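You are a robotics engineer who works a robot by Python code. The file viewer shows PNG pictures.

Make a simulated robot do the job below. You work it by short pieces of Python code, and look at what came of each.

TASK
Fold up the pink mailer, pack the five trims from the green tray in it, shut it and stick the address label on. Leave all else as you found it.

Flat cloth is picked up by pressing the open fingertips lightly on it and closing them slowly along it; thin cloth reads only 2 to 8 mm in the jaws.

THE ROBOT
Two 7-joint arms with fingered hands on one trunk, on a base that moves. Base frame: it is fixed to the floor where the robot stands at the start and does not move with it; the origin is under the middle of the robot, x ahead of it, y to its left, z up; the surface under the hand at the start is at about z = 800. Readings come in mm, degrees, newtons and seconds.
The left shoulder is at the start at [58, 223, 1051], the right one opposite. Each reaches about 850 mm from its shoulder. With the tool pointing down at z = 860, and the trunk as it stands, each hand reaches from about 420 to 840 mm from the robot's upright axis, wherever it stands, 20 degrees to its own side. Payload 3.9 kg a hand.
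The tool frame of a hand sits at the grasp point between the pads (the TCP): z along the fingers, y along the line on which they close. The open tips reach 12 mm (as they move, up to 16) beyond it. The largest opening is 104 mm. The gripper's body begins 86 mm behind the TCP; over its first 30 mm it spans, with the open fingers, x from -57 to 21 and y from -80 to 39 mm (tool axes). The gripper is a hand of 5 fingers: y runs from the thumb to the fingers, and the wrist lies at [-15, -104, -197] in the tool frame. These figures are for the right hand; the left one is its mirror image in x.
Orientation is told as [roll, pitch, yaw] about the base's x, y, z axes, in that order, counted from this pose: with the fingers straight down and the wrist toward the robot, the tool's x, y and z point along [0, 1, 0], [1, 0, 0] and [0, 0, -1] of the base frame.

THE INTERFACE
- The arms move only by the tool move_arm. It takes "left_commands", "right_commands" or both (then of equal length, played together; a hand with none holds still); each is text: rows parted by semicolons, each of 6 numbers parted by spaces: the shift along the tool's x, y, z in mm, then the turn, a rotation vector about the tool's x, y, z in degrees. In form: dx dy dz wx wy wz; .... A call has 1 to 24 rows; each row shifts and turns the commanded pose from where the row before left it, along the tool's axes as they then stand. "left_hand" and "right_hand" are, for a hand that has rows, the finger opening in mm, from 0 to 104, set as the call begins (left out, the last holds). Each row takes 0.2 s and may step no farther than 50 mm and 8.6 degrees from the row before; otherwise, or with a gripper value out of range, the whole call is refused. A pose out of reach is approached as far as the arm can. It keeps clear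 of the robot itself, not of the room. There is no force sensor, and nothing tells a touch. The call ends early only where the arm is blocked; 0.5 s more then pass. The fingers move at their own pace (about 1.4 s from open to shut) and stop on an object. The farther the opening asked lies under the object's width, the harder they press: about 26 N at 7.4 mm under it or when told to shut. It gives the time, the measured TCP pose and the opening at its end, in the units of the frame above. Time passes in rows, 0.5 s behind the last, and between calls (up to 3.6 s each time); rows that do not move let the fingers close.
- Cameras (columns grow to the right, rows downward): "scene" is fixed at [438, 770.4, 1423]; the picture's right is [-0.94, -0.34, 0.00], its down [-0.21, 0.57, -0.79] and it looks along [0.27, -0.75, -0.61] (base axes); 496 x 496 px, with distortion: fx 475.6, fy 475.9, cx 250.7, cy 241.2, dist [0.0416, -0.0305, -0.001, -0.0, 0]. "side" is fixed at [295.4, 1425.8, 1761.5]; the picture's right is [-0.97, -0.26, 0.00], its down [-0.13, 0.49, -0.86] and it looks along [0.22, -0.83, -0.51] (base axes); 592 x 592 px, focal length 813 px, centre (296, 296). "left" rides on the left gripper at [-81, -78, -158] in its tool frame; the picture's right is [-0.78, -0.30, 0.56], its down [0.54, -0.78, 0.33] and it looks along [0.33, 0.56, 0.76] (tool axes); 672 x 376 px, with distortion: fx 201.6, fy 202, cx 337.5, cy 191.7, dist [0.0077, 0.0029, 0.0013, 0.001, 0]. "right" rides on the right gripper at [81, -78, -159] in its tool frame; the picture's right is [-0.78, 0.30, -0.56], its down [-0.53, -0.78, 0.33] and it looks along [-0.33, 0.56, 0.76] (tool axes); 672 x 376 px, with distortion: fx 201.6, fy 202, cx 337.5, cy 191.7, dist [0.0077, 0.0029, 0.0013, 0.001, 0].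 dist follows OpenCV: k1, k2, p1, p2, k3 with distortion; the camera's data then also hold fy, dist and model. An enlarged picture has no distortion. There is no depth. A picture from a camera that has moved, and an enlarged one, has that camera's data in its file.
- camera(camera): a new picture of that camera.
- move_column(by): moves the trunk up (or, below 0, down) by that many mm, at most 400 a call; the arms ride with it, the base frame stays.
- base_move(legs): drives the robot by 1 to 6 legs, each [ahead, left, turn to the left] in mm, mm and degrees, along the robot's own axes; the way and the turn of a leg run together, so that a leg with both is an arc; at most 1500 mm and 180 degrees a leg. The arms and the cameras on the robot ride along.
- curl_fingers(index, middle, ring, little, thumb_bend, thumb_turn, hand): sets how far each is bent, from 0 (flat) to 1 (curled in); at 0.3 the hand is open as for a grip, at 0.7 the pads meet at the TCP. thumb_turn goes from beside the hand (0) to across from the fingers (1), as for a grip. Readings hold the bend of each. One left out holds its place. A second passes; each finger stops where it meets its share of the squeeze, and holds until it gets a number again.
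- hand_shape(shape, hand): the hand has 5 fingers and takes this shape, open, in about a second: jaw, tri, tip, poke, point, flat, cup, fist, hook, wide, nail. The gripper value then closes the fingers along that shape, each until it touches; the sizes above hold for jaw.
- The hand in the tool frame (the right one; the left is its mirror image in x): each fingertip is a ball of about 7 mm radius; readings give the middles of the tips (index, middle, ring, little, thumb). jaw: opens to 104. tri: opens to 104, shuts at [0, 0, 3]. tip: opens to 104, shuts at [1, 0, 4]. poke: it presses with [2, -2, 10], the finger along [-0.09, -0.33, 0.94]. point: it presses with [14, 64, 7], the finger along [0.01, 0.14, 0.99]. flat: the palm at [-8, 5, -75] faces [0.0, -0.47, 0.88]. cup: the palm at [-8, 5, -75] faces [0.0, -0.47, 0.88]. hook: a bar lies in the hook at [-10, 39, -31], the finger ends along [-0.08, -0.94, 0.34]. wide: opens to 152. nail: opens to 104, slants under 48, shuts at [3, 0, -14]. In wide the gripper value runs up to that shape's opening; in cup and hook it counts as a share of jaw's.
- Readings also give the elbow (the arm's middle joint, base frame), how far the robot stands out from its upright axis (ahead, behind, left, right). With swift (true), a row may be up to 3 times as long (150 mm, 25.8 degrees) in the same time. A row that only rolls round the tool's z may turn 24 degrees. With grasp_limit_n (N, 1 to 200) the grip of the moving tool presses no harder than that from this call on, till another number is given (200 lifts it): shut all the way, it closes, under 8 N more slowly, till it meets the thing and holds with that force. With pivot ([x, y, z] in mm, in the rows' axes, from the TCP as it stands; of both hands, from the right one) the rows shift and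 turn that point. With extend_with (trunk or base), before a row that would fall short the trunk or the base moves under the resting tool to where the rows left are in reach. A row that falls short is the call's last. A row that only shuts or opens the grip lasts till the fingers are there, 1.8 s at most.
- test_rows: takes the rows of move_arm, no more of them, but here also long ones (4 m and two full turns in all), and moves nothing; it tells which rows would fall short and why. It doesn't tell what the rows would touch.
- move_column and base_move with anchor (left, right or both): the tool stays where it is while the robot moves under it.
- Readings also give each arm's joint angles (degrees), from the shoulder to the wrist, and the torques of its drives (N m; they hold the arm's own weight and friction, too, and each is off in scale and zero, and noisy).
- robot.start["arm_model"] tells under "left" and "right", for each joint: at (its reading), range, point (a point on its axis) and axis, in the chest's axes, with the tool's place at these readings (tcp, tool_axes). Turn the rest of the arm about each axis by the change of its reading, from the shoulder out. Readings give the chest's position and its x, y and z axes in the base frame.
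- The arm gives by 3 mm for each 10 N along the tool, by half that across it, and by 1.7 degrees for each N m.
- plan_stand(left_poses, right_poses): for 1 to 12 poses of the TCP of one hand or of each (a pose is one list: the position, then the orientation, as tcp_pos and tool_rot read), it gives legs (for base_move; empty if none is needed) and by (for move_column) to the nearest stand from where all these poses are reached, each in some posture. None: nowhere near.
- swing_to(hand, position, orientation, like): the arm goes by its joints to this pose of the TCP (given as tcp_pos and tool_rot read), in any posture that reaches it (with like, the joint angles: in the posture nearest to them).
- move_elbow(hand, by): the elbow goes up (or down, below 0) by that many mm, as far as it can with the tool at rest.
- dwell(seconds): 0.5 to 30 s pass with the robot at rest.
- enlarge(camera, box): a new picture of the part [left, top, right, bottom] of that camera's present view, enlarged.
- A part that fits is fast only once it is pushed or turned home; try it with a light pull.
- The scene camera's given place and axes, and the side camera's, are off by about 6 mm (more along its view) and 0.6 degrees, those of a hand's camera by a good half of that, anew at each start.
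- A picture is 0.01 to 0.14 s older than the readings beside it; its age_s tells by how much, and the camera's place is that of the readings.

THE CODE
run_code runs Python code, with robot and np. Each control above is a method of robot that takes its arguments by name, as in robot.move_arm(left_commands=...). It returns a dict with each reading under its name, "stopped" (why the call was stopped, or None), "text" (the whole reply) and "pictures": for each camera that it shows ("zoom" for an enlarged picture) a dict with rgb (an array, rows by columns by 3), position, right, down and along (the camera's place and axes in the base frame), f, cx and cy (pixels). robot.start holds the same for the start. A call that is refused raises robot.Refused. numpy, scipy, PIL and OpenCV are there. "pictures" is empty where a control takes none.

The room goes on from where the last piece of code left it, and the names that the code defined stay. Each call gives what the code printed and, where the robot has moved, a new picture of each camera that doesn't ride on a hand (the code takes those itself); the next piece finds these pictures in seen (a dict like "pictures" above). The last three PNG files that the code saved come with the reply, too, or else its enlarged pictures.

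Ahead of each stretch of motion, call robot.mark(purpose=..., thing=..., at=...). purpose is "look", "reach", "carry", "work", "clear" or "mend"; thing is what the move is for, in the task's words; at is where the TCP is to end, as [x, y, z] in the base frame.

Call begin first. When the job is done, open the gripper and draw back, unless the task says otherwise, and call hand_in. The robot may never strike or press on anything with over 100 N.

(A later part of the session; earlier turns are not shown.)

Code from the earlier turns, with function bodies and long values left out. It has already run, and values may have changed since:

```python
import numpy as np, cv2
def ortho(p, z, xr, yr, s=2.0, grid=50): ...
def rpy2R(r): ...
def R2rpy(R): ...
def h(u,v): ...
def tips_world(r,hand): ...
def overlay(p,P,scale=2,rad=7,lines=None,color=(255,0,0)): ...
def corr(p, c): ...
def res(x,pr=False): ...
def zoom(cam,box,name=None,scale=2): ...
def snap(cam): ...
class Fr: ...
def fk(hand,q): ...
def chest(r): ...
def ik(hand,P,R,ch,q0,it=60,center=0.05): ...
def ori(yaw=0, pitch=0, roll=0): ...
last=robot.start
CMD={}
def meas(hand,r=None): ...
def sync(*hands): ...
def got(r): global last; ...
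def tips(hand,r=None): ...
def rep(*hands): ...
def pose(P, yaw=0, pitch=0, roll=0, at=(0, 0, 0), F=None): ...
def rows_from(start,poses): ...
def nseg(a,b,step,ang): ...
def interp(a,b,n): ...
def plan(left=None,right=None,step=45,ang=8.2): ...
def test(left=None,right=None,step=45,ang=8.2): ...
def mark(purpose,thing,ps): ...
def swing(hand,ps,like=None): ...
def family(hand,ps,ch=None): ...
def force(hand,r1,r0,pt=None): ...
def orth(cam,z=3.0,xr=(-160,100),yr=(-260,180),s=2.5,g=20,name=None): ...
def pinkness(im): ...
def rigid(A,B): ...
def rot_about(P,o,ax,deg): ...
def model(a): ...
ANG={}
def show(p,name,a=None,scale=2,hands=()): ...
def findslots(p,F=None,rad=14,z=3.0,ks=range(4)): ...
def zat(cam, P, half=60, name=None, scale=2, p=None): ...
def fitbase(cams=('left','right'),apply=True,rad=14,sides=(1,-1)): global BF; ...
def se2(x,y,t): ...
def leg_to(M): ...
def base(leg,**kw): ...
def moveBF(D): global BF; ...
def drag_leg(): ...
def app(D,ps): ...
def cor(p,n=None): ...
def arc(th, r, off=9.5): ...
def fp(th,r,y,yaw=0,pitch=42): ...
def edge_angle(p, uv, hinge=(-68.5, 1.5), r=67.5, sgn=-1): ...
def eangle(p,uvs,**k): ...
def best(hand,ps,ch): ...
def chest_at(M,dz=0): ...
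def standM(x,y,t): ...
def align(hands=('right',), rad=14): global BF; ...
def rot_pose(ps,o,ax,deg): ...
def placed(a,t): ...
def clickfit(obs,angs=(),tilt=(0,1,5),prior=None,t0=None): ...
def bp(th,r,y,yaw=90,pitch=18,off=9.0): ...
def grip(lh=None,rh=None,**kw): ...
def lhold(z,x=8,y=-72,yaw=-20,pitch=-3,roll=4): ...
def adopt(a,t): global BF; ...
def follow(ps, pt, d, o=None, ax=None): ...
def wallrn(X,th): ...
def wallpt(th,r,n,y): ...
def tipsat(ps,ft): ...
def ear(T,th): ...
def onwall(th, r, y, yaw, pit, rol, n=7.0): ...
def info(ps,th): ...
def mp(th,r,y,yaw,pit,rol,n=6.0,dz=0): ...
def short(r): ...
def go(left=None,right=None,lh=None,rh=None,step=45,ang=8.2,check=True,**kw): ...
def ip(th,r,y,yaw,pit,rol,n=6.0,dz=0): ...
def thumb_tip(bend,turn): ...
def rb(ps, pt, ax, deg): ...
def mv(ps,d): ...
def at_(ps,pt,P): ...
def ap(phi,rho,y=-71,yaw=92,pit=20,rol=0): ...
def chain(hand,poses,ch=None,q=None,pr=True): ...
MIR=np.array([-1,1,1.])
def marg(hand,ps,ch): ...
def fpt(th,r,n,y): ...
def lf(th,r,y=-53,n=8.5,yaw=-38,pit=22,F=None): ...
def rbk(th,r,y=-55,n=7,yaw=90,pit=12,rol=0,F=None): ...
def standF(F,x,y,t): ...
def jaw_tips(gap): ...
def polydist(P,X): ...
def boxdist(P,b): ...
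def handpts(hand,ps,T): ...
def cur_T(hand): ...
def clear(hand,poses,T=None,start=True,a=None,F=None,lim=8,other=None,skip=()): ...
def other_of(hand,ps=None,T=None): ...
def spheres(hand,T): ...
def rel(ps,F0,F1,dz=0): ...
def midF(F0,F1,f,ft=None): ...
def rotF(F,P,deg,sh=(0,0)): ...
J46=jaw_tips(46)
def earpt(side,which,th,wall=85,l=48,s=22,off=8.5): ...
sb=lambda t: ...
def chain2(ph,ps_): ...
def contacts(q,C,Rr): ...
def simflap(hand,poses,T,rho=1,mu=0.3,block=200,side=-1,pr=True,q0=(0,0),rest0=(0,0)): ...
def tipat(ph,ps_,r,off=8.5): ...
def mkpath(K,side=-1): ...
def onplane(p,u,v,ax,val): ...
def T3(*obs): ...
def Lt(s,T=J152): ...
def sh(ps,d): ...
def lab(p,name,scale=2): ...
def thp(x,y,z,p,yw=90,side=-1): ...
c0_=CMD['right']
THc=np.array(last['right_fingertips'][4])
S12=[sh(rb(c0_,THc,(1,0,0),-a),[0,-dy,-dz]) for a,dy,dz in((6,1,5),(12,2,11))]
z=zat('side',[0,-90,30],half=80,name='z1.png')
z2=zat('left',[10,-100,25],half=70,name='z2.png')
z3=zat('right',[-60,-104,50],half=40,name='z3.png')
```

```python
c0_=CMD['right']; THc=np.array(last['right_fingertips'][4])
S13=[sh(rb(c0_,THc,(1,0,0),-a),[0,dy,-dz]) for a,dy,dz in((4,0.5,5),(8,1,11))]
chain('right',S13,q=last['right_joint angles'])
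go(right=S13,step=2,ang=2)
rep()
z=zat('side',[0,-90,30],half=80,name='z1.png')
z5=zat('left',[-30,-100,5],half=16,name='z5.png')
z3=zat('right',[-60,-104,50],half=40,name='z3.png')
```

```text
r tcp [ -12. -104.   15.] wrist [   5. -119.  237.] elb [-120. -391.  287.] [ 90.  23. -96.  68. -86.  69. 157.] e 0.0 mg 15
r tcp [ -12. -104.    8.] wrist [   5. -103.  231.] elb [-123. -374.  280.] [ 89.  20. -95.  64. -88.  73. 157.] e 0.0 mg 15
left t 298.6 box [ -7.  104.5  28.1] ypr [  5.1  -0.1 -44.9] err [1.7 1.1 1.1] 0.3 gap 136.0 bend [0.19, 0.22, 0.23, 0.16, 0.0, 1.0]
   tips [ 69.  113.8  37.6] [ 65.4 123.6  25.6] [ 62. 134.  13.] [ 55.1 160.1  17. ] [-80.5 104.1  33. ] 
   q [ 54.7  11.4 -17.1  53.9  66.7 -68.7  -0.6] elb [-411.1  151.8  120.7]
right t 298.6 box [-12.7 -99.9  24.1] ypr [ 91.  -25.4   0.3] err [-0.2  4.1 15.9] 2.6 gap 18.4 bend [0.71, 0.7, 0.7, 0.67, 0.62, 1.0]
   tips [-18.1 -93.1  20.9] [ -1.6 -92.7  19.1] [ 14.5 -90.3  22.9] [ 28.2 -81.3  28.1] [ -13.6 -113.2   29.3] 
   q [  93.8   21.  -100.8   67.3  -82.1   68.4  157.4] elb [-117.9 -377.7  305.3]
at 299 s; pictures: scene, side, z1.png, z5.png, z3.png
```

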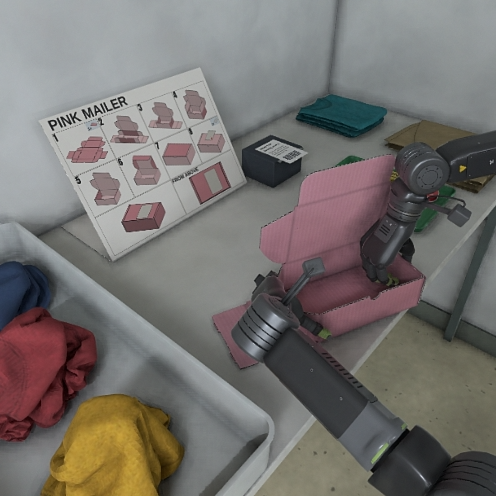

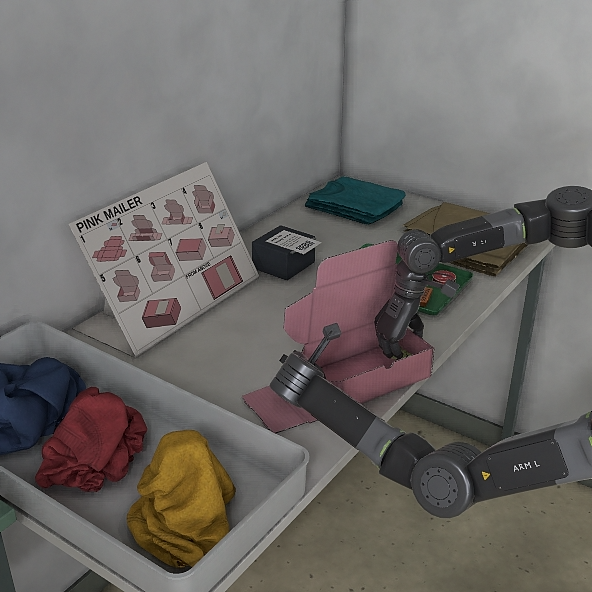

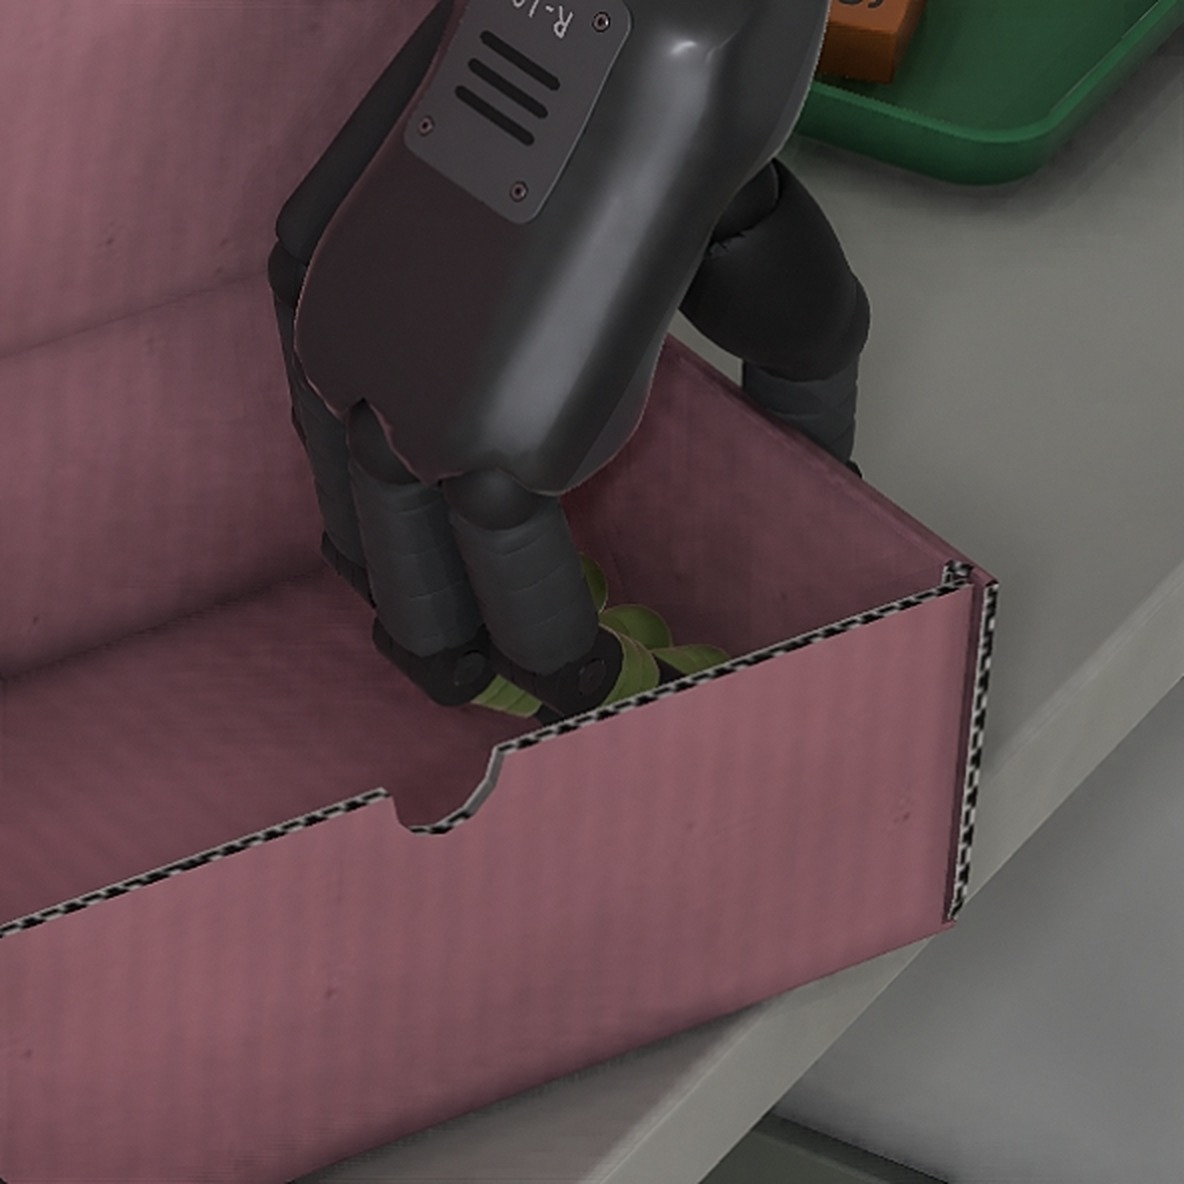

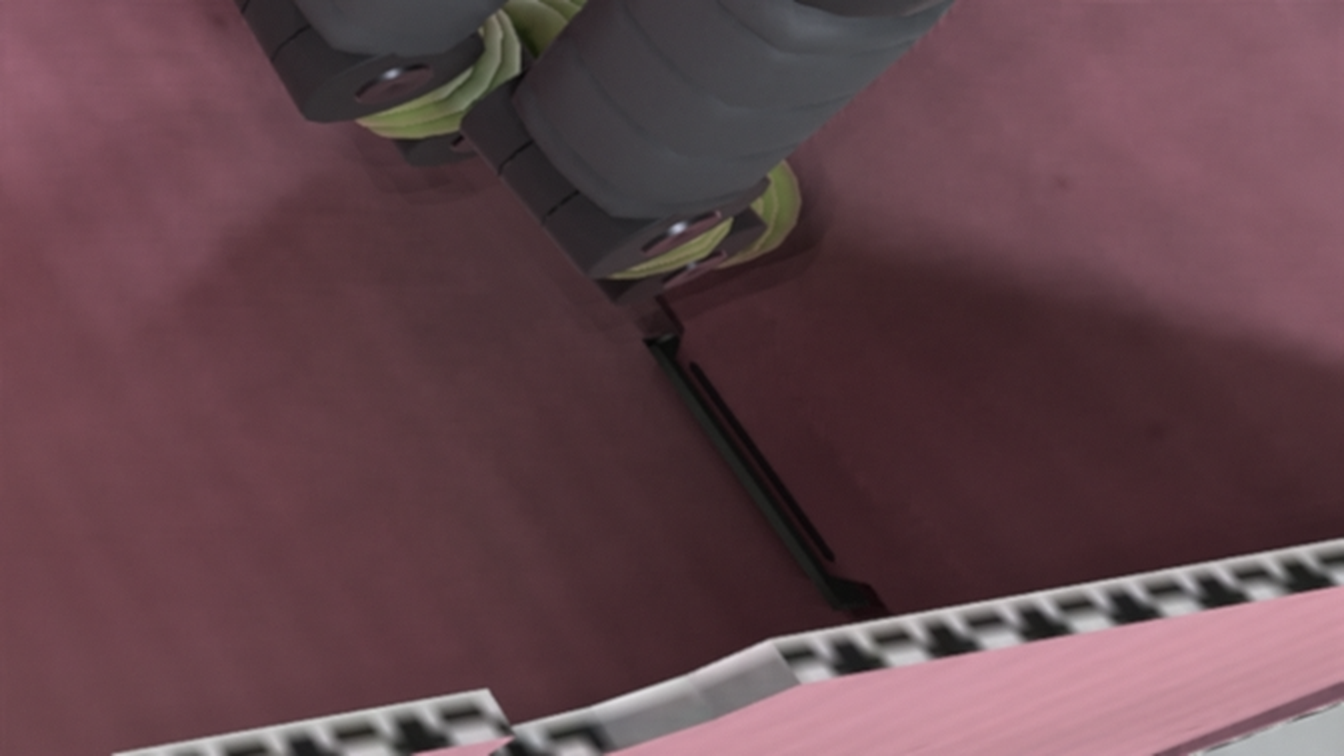

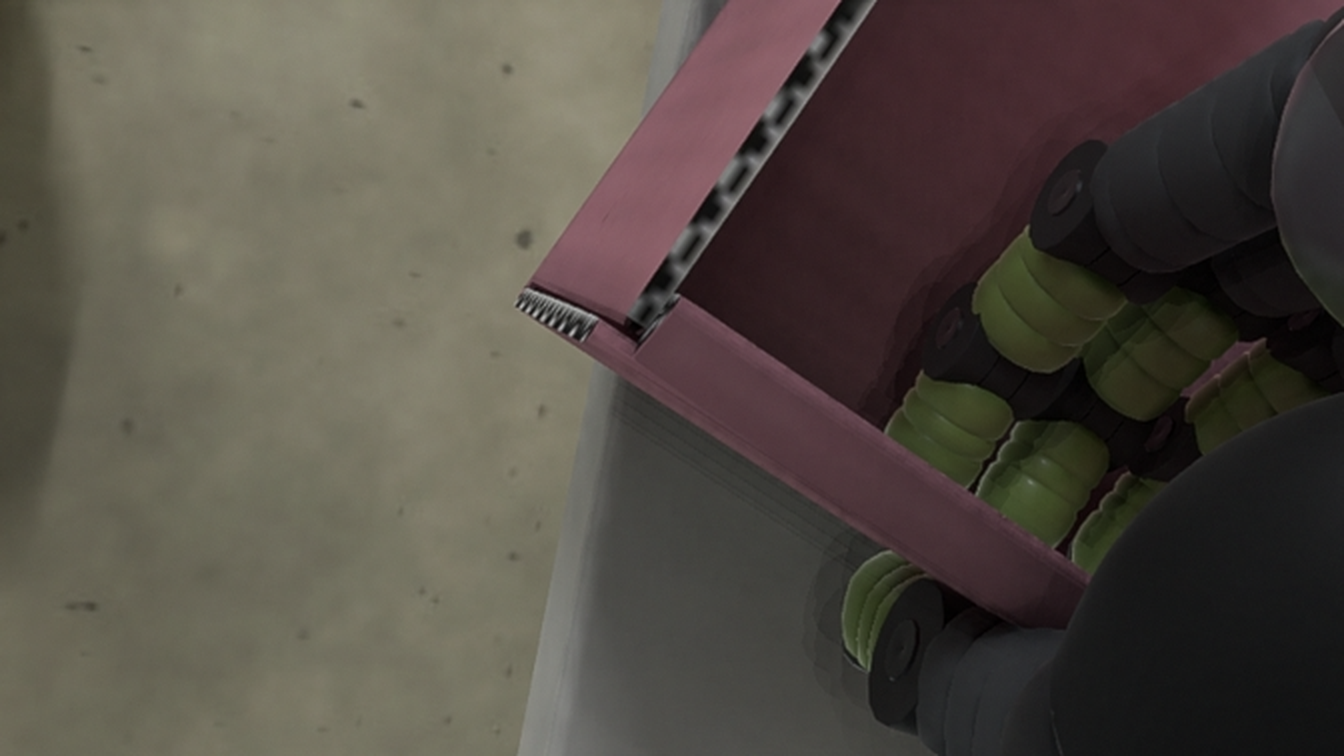

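```python
S14=[pose([-12.5,-104,12],91,-20),pose([-12.5,-104,14],91,-8),pose([-12.5,-104,16],91,8)]
go(right=S14,step=3,ang=4,grasp_limit_n=12)
rep()
z=zat('side',[0,-90,30],half=80,name='z1.png')
z5=zat('left',[-30,-100,5],half=16,name='z5.png')
z3=zat('right',[-60,-104,50],half=40,name='z3.png')
```

```text
left t 301.0 box [ -5.3 105.9  29. ] ypr [  5.1  -0.1 -44.9] err [3.4 2.5 2. ] 0.3 gap 136.0 bend [0.2, 0.22, 0.23, 0.16, 0.0, 1.0]
   tips [ 69.7 113.9  39.1] [ 67.1 125.   26.5] [ 63.6 135.4  13.9] [ 56.8 161.6  17.9] [-80.4 104.3  33. ] 
   q [ 54.5  11.6 -17.   54.7  66.7 -68.8  -0.3] elb [-410.5  154.4  119.4]
right t 301.0 box [ -13.1 -103.4   16.2] ypr [91.   7.7  0.3] err [-0.6  0.6  0.2] 0.4 gap 12.3 bend [0.7, 0.69, 0.69, 0.69, 0.66, 1.0]
   tips [-20.3 -93.8  14.6] [ -2.4 -92.6  14.8] [ 13.9 -93.5  18.2] [ 30.2 -93.3  29.2] [ -14.6 -113.1   13.5] 
   q [ 80.4  41.3 -87.9  83.9 -74.6  42.3 142.5] elb [-133.7 -498.3  249. ]
at 301 s; pictures: scene, side, z1.png, z5.png, z3.png
```

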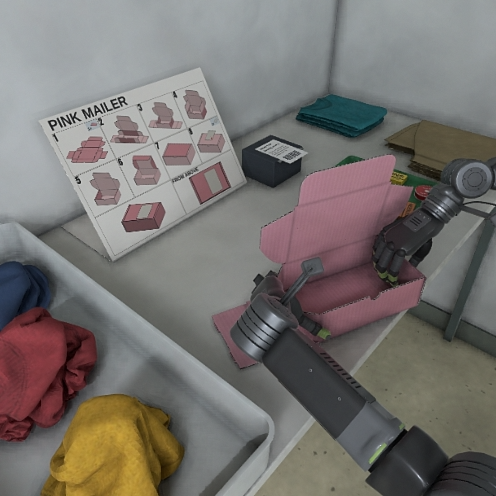

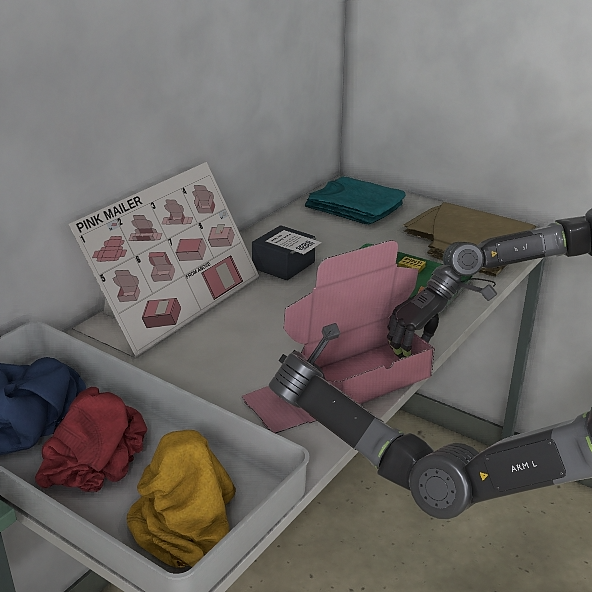

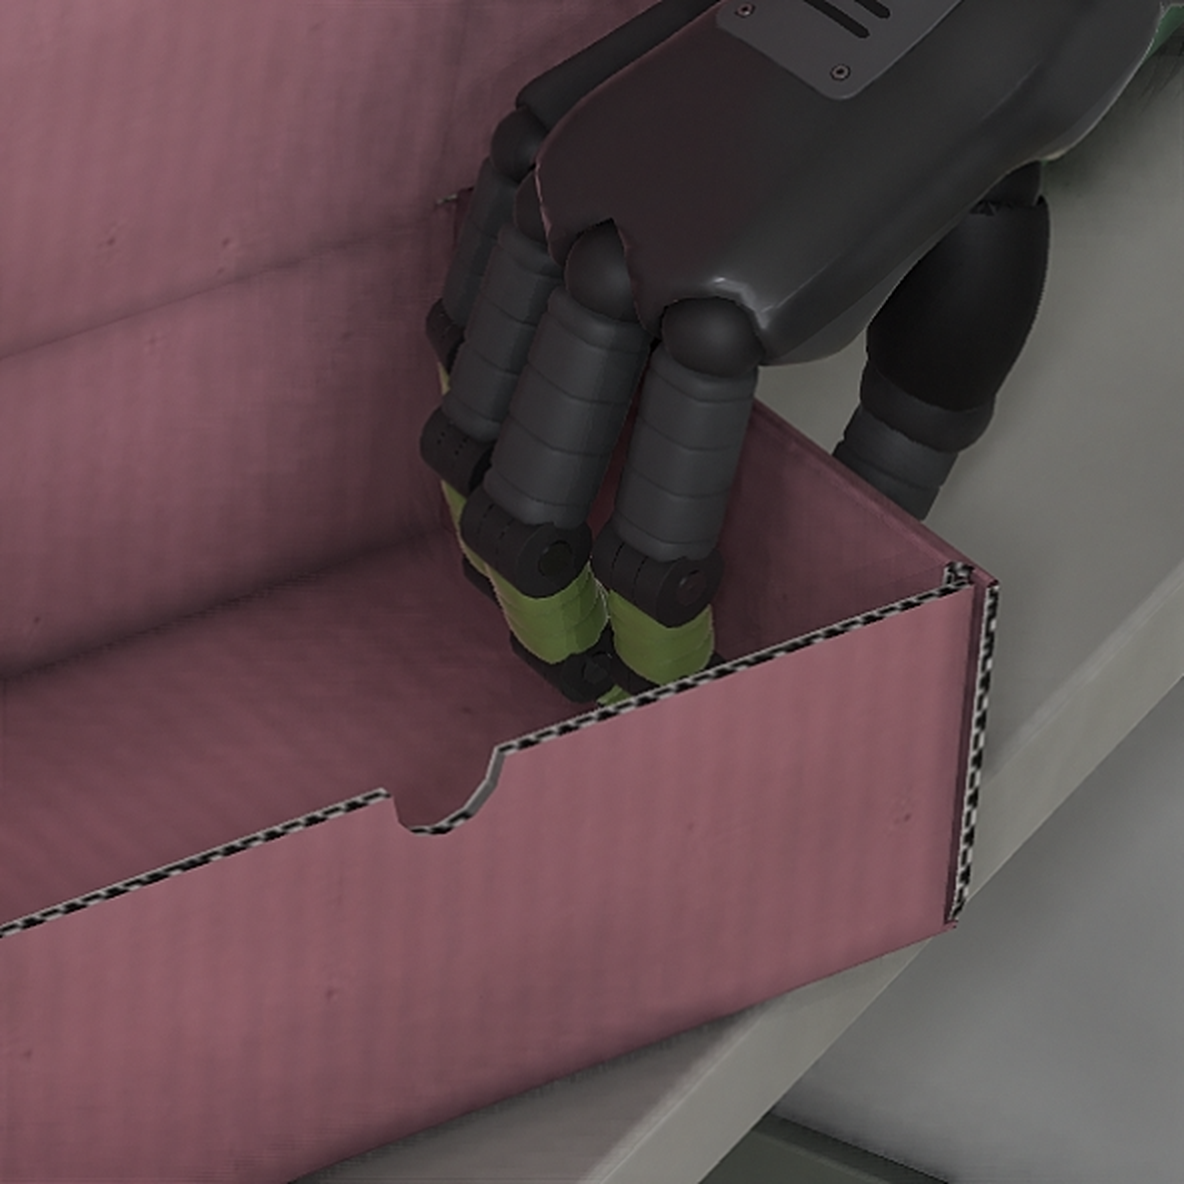

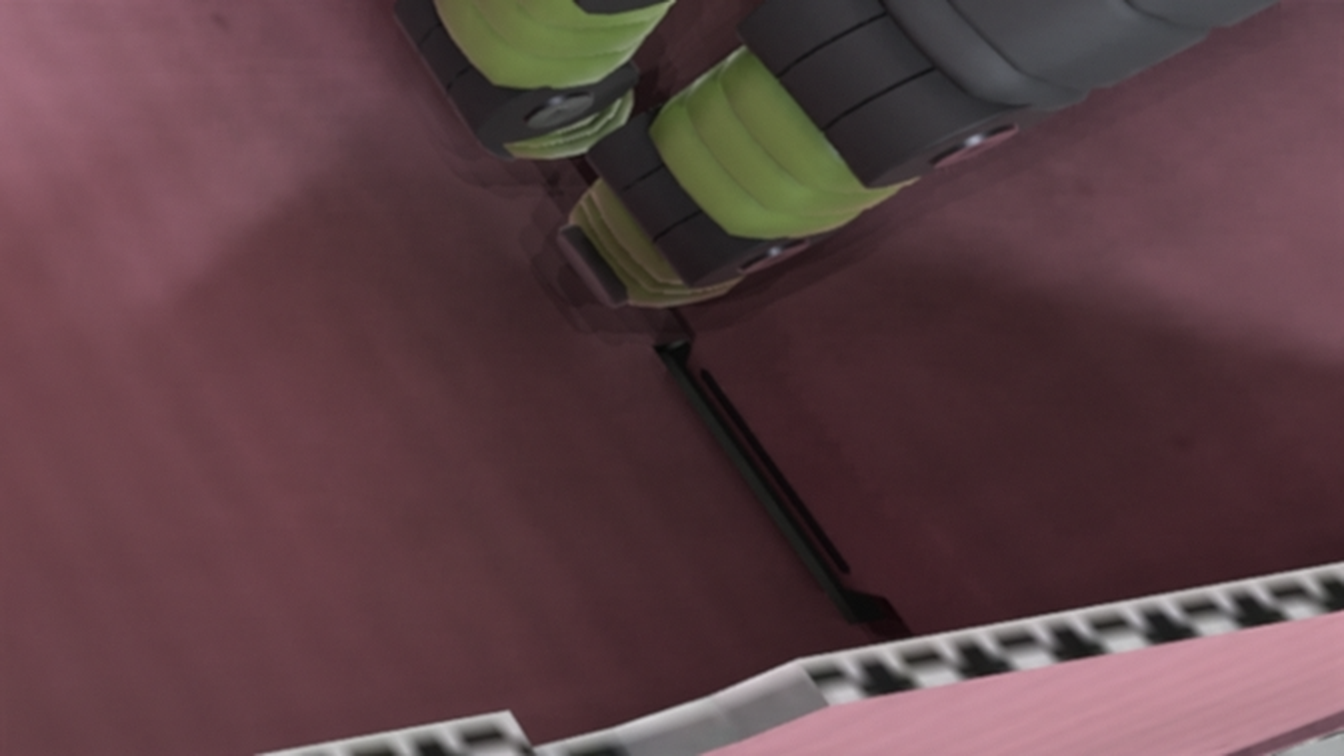

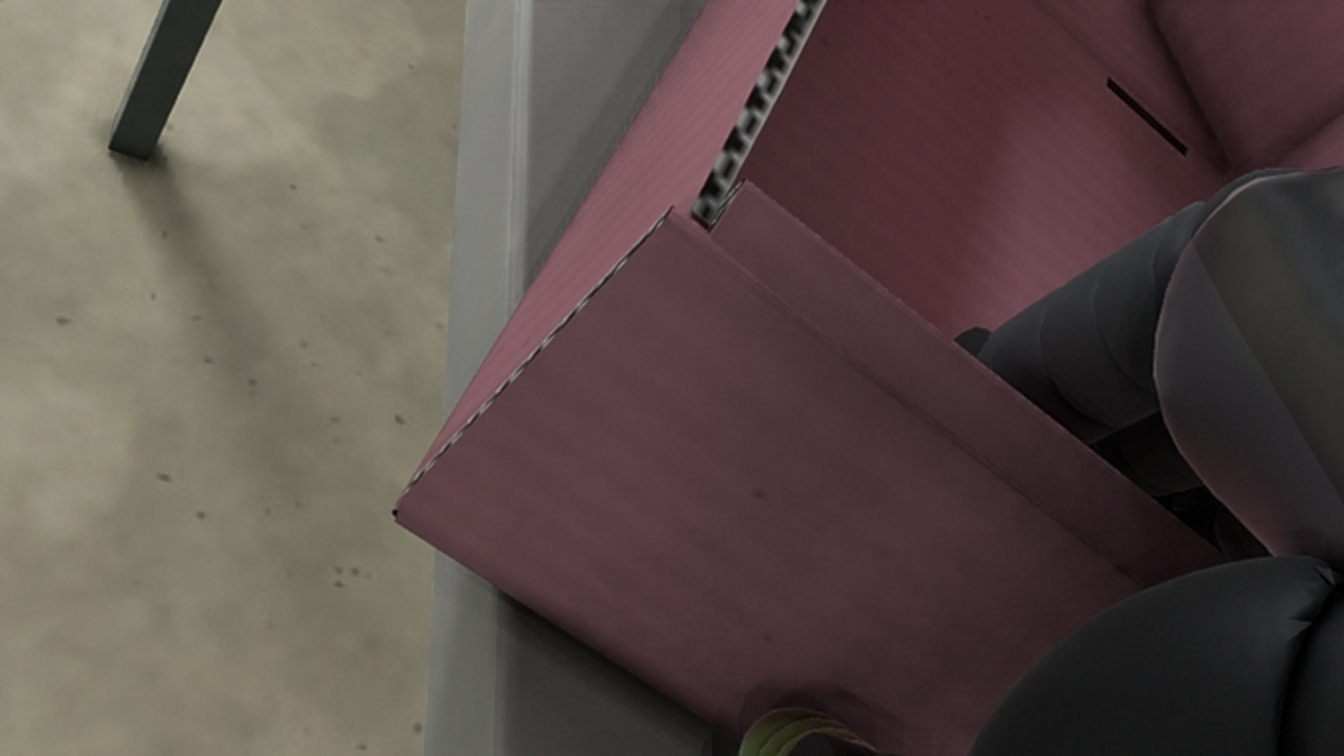

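```python
pl_=snap('left'); pr_=snap('right')
ANG.update(F=90.5,B=91,lid=4,oR=90,iR=180,sR=63,eFR=90,eBR=90,eFL=45,eBL=45)
fitbase(cams=('left','right'),apply=True)
show(pl_,'l.png',scale=2)
J46L=J46*MIR
oa=pose([0,0,0],12,0,-30)
W0=[pose([0,135,29],6,0,-42),pose([-2,170,32],9,0,-36),pose([-4,196,32],12,0,-30)]
W1=[at_(oa,J46L[0],[62,192,28]),at_(oa,J46L[0],[70,176,27]),at_(oa,J46L[0],[69,156,27])]
ths=(15,40,65,90,115,138)
W2=[at_(oa,J46L[0],earpt(1,1,th,90,s=25)) for th in ths]
W3=[pose([-4,130,30],12,0,-30),pose([-10,180,30],12,0,-30),pose([-27,192,29],12,0,-30),at_(oa,J46L[4],[-72,180,27]),at_(oa,J46L[4],[-72,157,26])]
W4=[at_(pose([0,0,0],yw,0,-30),J46L[4],earpt(1,-1,th,90,s=25)) for th,yw in zip(ths,(12,12,12,12,11,10))]
chain('left',W0+W1+W2[::2]+W3+W4[::2],q=last['left_joint angles'])
a2=dict(ANG,eFL=15,eBL=15)
clear('left',W0+W1,T=[152,152,152,46,46,46],a=a2,lim=10)
cur=W1[-1]
for s,th in zip(W2,ths): clear('left',[s],T=46,a=dict(a2,eBL=th),start=s,lim=8)
clear('left',W3,T=46,a=dict(a2,eBL=72),start=W2[-1],lim=8)
for s,th in zip(W4,ths): clear('left',[s],T=46,a=dict(a2,eFL=th,eBL=max(72,th-8)),start=s,lim=8)
```

```text
left 2 0.8 -0.3 0.92
   right 2 2.2 0.0 0.91
too few slots
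l tcp [ -0. 135.  29.] wrist [-118.  266.  165.] elb [-405.  171.  140.] [ 59.  15. -23.  49.  71. -66.  -3.] e 0.0 mg 38
l tcp [ -2. 170.  32.] wrist [-125.  280.  183.] elb [-413.  190.  152.] [ 61.  19. -28.  51.  70. -64.   0.] e 0.0 mg 42
l tcp [ -4. 196.  32.] wrist [-129.  283.  195.] elb [-420.  204.  161.] [ 62.  22. -33.  53.  67. -62.   5.] e 0.0 mg 45
l tcp [ 30. 193.  29.] wrist [-95. 280. 192.] elb [-383.  183.  189.] [ 69.  16. -35.  37.  70. -58.  -2.] e 0.0 mg 35
l tcp [ 38. 177.  28.] wrist [-87. 264. 191.] elb [-378.  177.  190.] [ 69.  15. -38.  37.  70. -57.  -0.] e 0.0 mg 35
l tcp [ 37. 157.  28.] wrist [-88. 244. 191.] elb [-385.  180.  181.] [ 68.  16. -41.  44.  69. -56.   5.] e 0.0 mg 39
l tcp [ 32. 154.  28.] wrist [-93. 241. 191.] elb [-391.  185.  177.] [ 67.  17. -42.  47.  70. -56.   7.] e 0.0 mg 40
l tcp [ -4. 133.  28.] wrist [-129.  220.  191.] elb [-430.  210.  156.] [ 61.  24. -45.  64.  67. -56.  19.] e 0.0 mg 47
l tcp [-11.  92.  28.] wrist [-136.  180.  191.] elb [-435.  210.  150.] [ 60.  25. -49.  72.  63. -55.  28.] e 0.0 mg 48
l tcp [ -4. 130.  30.] wrist [-129.  217.  193.] elb [-431.  215.  162.] [ 62.  25. -48.  65.  69. -55.  20.] e 0.0 mg 48
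l tcp [-10. 180.  30.] wrist [-135.  267.  193.] elb [-434.  224.  170.] [ 64.  27. -46.  58.  75. -56.  11.] e 0.0 mg 50
l tcp [-27. 192.  29.] wrist [-152.  279.  192.] elb [-451.  234.  167.] [ 62.  30. -45.  62.  76. -57.  11.] e 0.0 mg 53
l tcp [-42. 188.  30.] wrist [-166.  275.  193.] elb [-466.  241.  162.] [ 60.  33. -45.  67.  75. -57.  14.] e 0.0 mg 56
l tcp [-42. 165.  29.] wrist [-166.  252.  192.] elb [-468.  240.  158.] [ 59.  32. -46.  71.  72. -56.  19.] e 0.0 mg 55
l tcp [-34. 161.  29.] wrist [-159.  248.  192.] elb [-460.  236.  160.] [ 60.  31. -47.  70.  72. -55.  19.] e 0.0 mg 54
l tcp [  2. 140.  29.] wrist [-123.  227.  192.] elb [-425.  214.  167.] [ 64.  25. -49.  61.  71. -54.  18.] e 0.0 mg 48
l tcp [ 9. 99. 29.] wrist [-114.  188.  192.] elb [-416.  204.  165.] [ 64.  22. -51.  64.  68. -53.  23.] e 0.0 mg 45
  l 0 [ -0. 135.  29.] {'eFL': (0, 'thumb'), 'eBL': (-7, 'index')}
  l 1 [ -2. 170.  32.] {'eFL': (8, 'thumb'), 'eBL': (10, 'index')}
  l 2 [ -4. 196.  32.] {}
  l 3 [ 30. 193.  29.] {'iL': (5, 'ring'), 'table': (9, 'ring')}
  l 4 [ 38. 177.  28.] {'iL': (4, 'ring'), 'table': (8, 'ring')}
  l 5 [ 37. 157.  28.] {'eBL': (6, 'middle'), 'iL': (4, 'ring'), 'table': (8, 'ring'), 'oL': (9, 'ring')}
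  l 0 [ 32. 154.  28.] {'eBL': (0, 'middle'), 'oL': (6, 'ring'), 'iL': (4, 'ring'), 'table': (7, 'ring')}
  l 0 [ 12. 147.  28.] {'eBL': (0, 'index'), 'oL': (4, 'ring'), 'iL': (5, 'ring'), 'table': (7, 'ring')}
  l 0 [ -4. 133.  28.] {'eFL': (2, 'thumb'), 'eBL': (0, 'index'), 'oL': (4, 'ring'), 'table': (7, 'ring')}
  l 0 [-12. 113.  28.] {'eFL': (-1, 'thumb'), 'eBL': (0, 'index'), 'oL': (4, 'ring'), 'table': (7, 'ring')}
  l 0 [-11.  92.  28.] {'F': (4, 'thumb'), 'eFL': (4, 'thumb'), 'eBL': (0, 'index'), 'oL': (4, 'ring'), 'table': (7, 'ring')}
  l 0 [-2. 75. 28.] {'base': (4, 'ring'), 'eFL': (6, 'palm'), 'eBL': (0, 'index'), 'oL': (5, 'ring'), 'table': (7, 'ring')}
  l 0 [ -4. 130.  30.] {'base': (6, 'ring'), 'eFL': (3, 'thumb'), 'eBL': (-9, 'middle'), 'oL': (5, 'ring'), 'table': (8, 'ring')}
  l 1 [-10. 180.  30.] {'eFL': (-5, 'thumb'), 'oL': (6, 'ring'), 'iL': (6, 'ring')}
  l 2 [-27. 192.  29.] {'eFL': (1, 'thumb'), 'iL': (5, 'ring')}
  l 3 [-42. 188.  30.] {'iL': (5, 'ring')}
  l 4 [-42. 165.  29.] {'iL': (5, 'ring')}
  l 0 [-34. 161.  29.] {'eFL': (0, 'thumb'), 'iL': (5, 'ring')}
  l 0 [-14. 154.  29.] {'eFL': (0, 'thumb'), 'oL': (8, 'ring'), 'iL': (5, 'ring')}
  l 0 [  2. 140.  29.] {'eFL': (0, 'thumb'), 'oL': (5, 'ring')}
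  l 0 [ 10. 121.  29.] {'eFL': (-1, 'thumb'), 'eBL': (3, 'index'), 'oL': (5, 'ring')}
  l 0 [ 9. 99. 29.] {'B': (8, 'index'), 'eFL': (-1, 'thumb'), 'eBL': (-7, 'index'), 'dL': (5, 'index'), 'oL': (5, 'ring')}
  l 0 [ 1. 81. 29.] {'base': (6, 'ring'), 'eFL': (-1, 'thumb'), 'eBL': (-5, 'index'), 'oL': (6, 'ring')}
at 301 s; pictures: l.png
```

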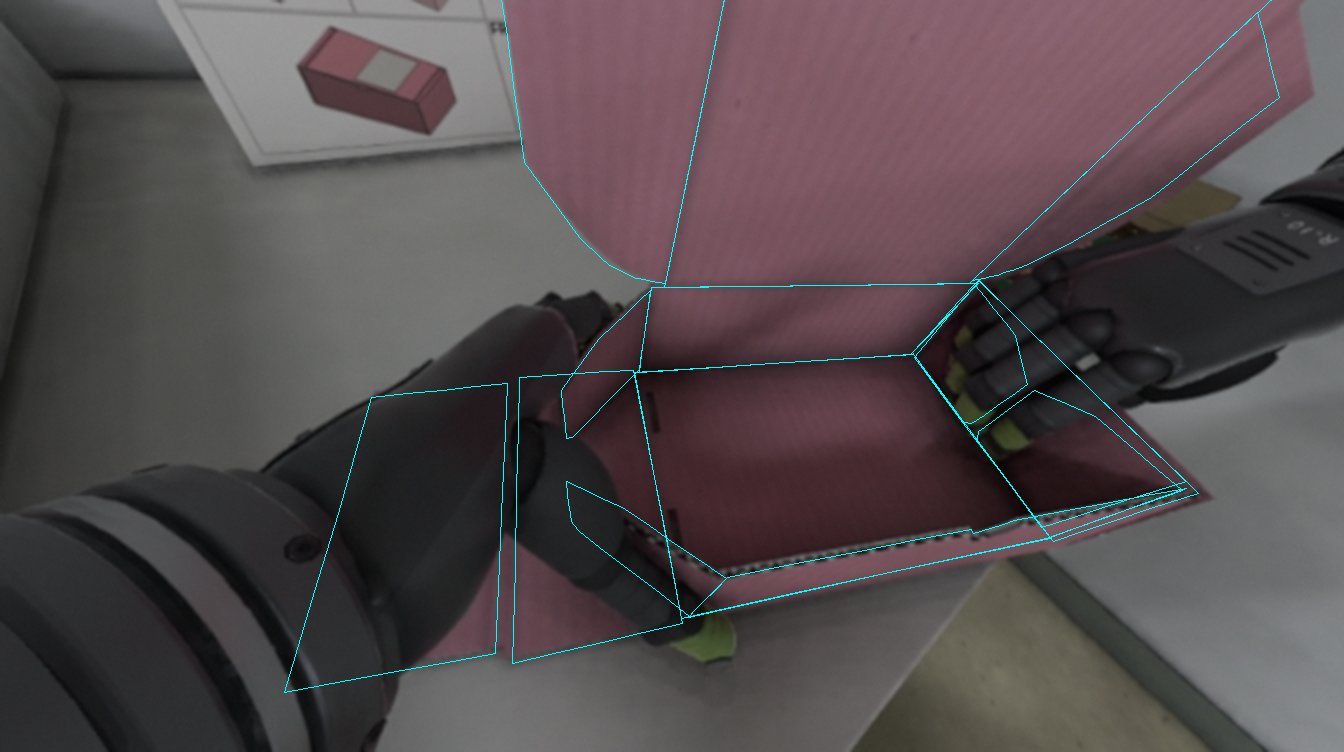

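```python
Rk=[pose([-12.5,-104,12],91,4),pose([-12.5,-104,7],91,0)]
go(right=Rk,step=2,ang=2,grasp_limit_n=200)
mark('reach','back left ear of the pink mailer',W1[-1])
go(left=[CMD['left']]+W0,lh=152,step=[5,12,20,25],grasp_limit_n=200)
rep()
pl_=snap('left')
z5=zat('left',[-30,-100,5],half=16,name='z5.png')
fitbase(cams=('left',),apply=False)
a2=dict(ANG,eFL=15,eBL=15)
show(pl_,'l.png',a=a2,scale=2)
```

```text
left t 305.7 box [ -1.7 197.   32.4] ypr [ 11.7  -0.1 -29.8] err [2.3 1.  0.4] 0.4 gap 151.7 bend [0.14, 0.16, 0.13, 0.0, 0.0, 1.0]
   tips [ 79.9 215.3  48.3] [ 76.2 229.8  38.1] [ 74.7 244.6  33.6] [ 62.4 270.   42.2] [-86.  187.1  44.9] 
   q [ 60.4  16.4 -20.8  51.2  57.1 -66.8   0.5] elb [-410.1  182.9  149.8]
right t 305.7 box [ -12.4 -102.2   15.7] ypr [91.3  0.4 -0.4] err [0.1 1.8 8.7] 0.6 gap 8.7 bend [0.7, 0.7, 0.7, 0.71, 0.65, 1.0]
   tips [-18.3 -93.4  12.4] [ -2.7 -93.7  14.1] [ 14.8 -93.3  16.7] [ 28.8 -93.5  29. ] [ -13.5 -112.5   14.5] 
   q [ 85.2  37.5 -92.9  81.4 -77.6  46.3 147.8] elb [-122.1 -475.1  266. ]
   left 2 2.8 1.0 0.93
too few slots
at 306 s; pictures: scene, side, z5.png, l.png
```

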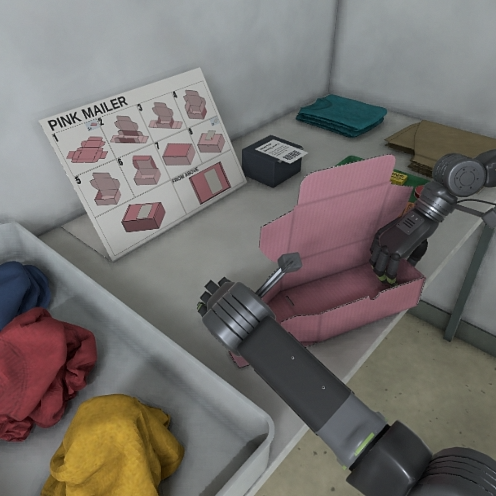

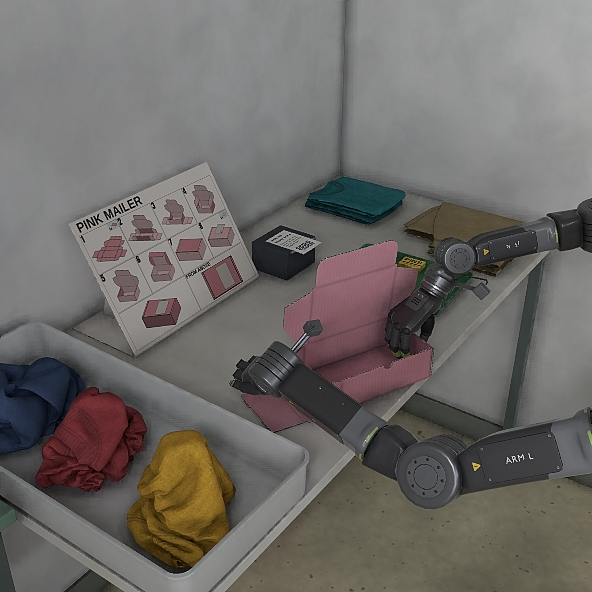

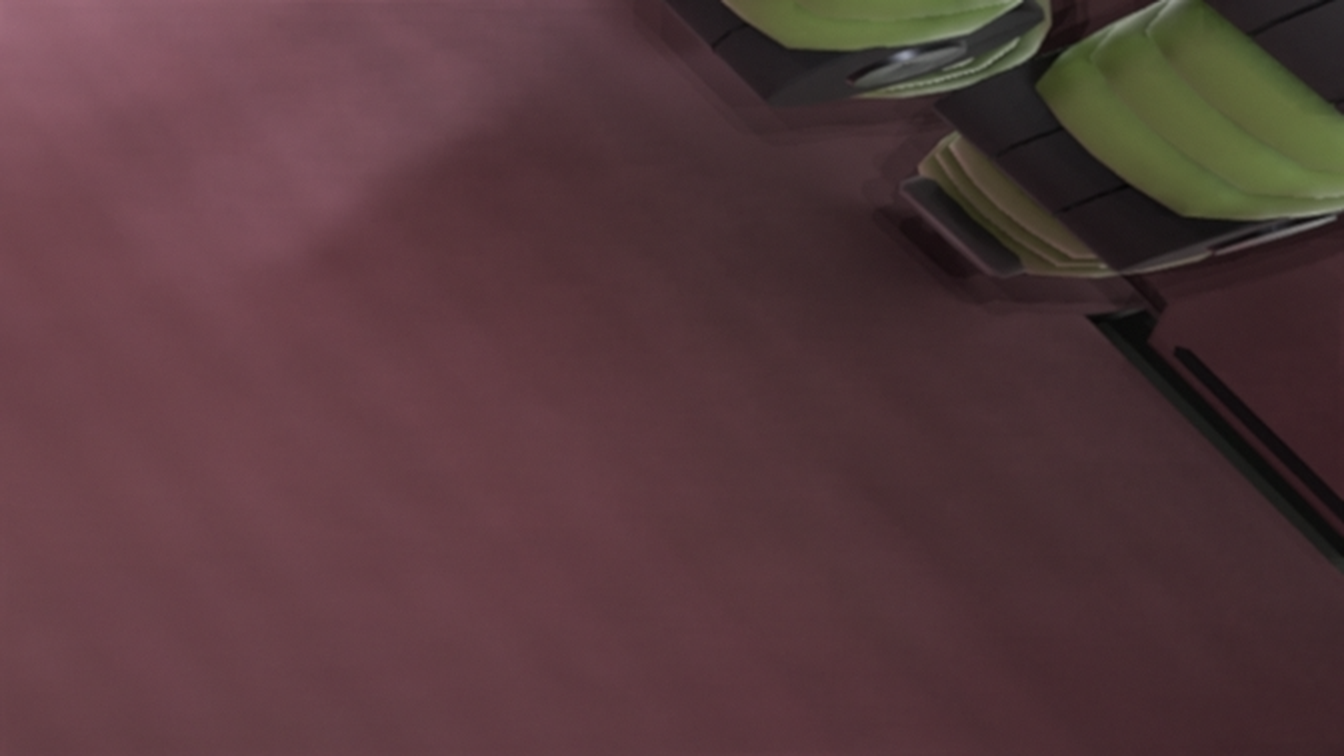

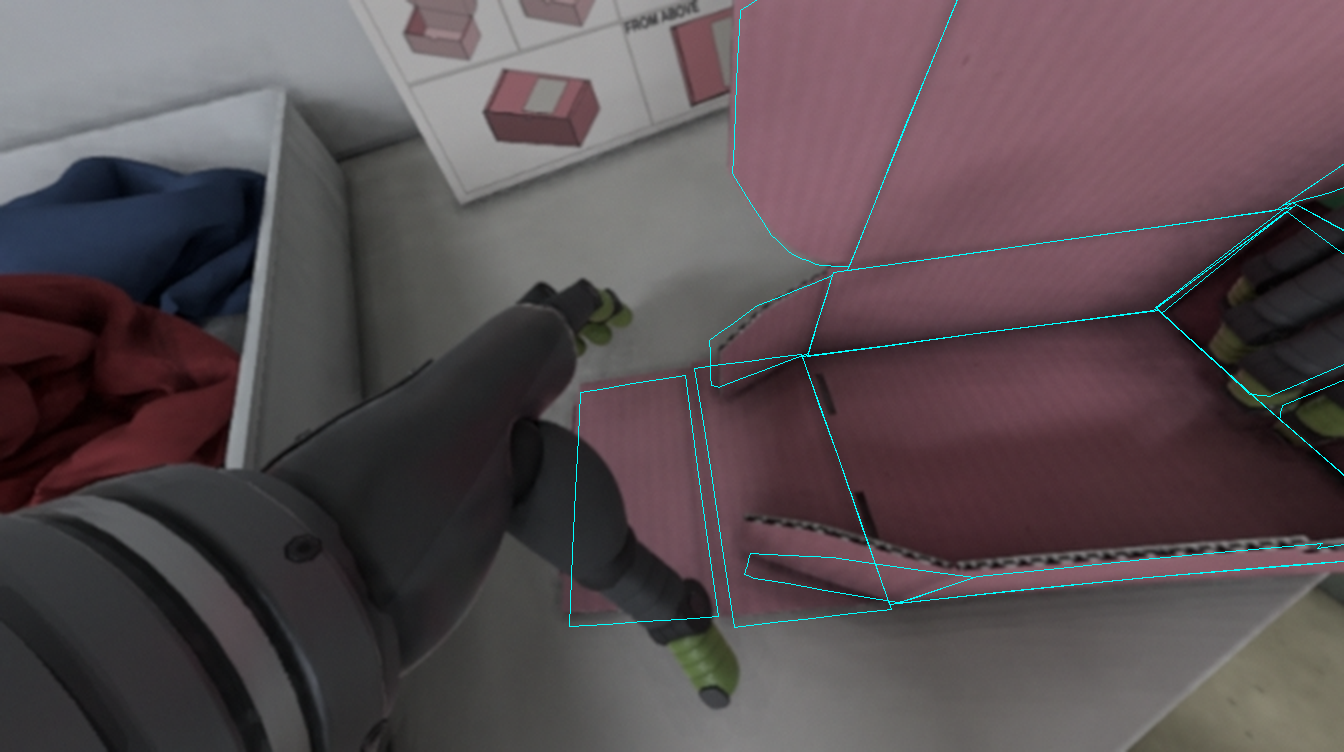

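```python
W2=[at_(oa,J46L[0],earpt(1,1,th,90,l=l,s=25)) for th,l in zip((18,40,65,90,115,138),(48,47,44,43,43,44))]
go(left=W1,lh=46,step=[6,9,10])
mark('work','back left ear of the pink mailer',W2[-1])
go(left=W2[:3],step=[6,7,8])
rep()
pl_=snap('left')
a2=dict(ANG,eFL=22,eBL=65)
show(pl_,'l.png',a=a2,scale=2)
```

```text
left t 310.5 box [  1.3 133.   28.3] ypr [ 11.9  -0.1 -29.8] err [1.5 1.8 0.5] 0.3 gap 46.7 bend [0.52, 0.53, 0.52, 0.52, 0.52, 1.0]
   tips [ 32.2 133.3  28.3] [ 29.7 147.   19.1] [ 26.5 162.2  15.5] [ 24.8 181.7  18.1] [-28.8 125.9  26.2] 
   q [ 55.6  14.4 -24.6  62.7  52.3 -66.3  11.6] elb [-415.7  163.   124.7]
right t 310.5 box [ -12.3 -101.7   15.6] ypr [91.5  0.5 -0.3] err [0.2 2.3 8.6] 0.8 gap 8.7 bend [0.7, 0.7, 0.7, 0.71, 0.65, 1.0]
   tips [-18.2 -92.9  12.3] [ -3.1 -92.6  14.4] [ 14.9 -92.7  16.6] [ 28.9 -92.9  28.9] [ -13.4 -112.    14.4] 
   q [ 85.3  37.5 -92.8  81.4 -77.6  46.3 147.8] elb [-122.1 -475.1  266. ]
at 311 s; pictures: scene, side, l.png
```

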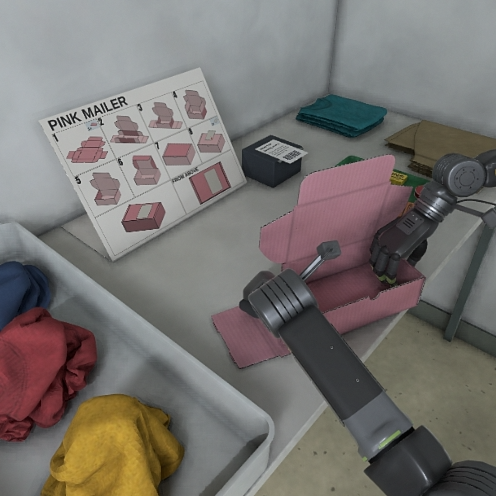

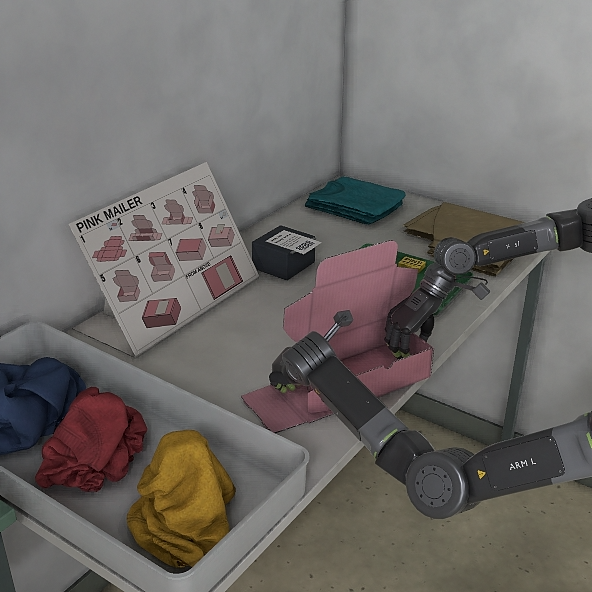

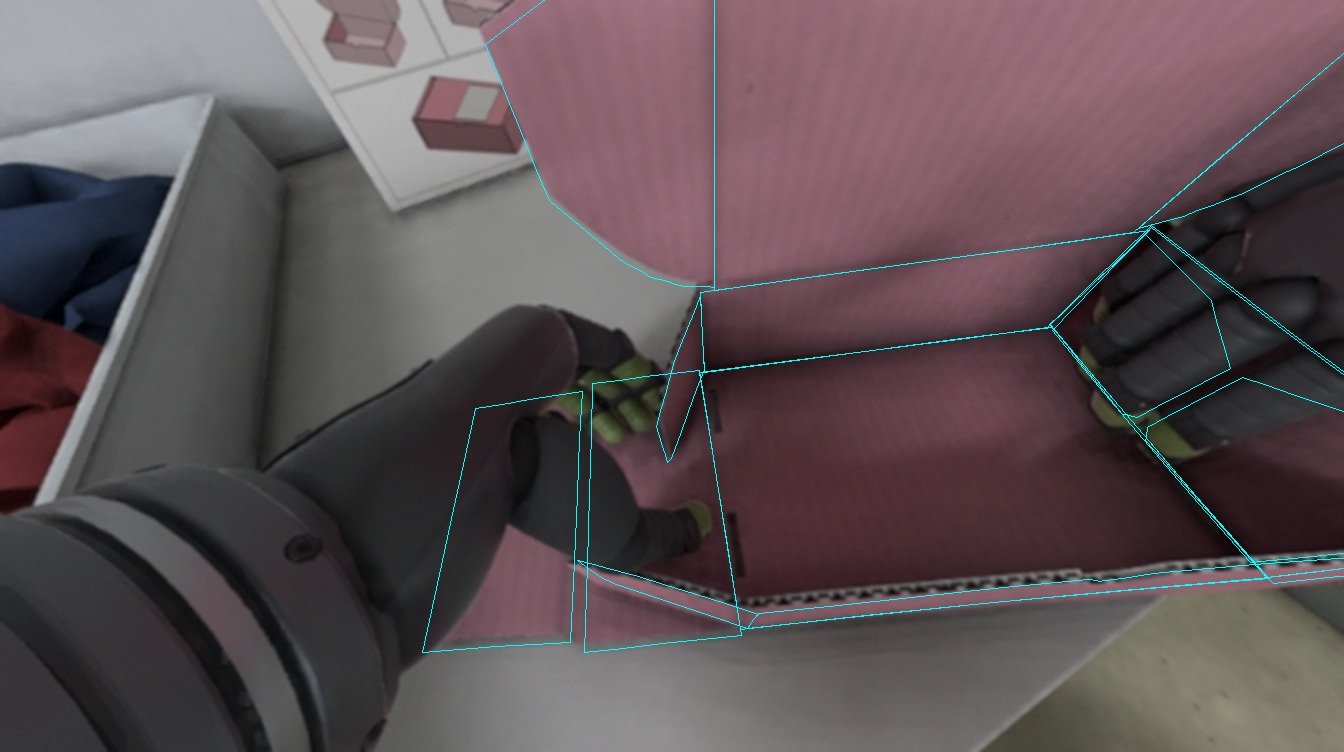

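```python
go(left=W2[3:],step=9)
pl_=snap('left'); show(pl_,'l0.png',a=dict(ANG,eFL=15,eBL=138),scale=2)
W3=[pose([1,128,30],12,0,-30),pose([0,180,30],12,0,-30),pose([-22,195,29],12,0,-30),at_(oa,J46L[4],[-68,182,27]),at_(oa,J46L[4],[-70,157,26])]
mark('reach','front left ear of the pink mailer',W3[-1])
go(left=W3,step=[24,30,22,16,14])
rep('left')
pl_=snap('left')
show(pl_,'l.png',a=dict(ANG,eFL=18,eBL=72),scale=2)
```

```text
left t 315.3 box [-36.7 164.6  28.8] ypr [ 11.9  -0.  -29.7] err [ 2.8 -0.4  0.2] 0.3 gap 46.9 bend [0.52, 0.53, 0.52, 0.52, 0.52, 1.0]
   tips [ -5.3 164.   29.7] [ -8.3 178.6  19.6] [-11.5 193.8  16.1] [-13.2 213.3  18.7] [-66.8 157.5  26.6] 
   q [ 51.   20.  -21.2  70.1  55.1 -69.5  10.5] elb [-448.4  186.8  110.5]
at 315 s; pictures: scene, side, l0.png, l.png
```

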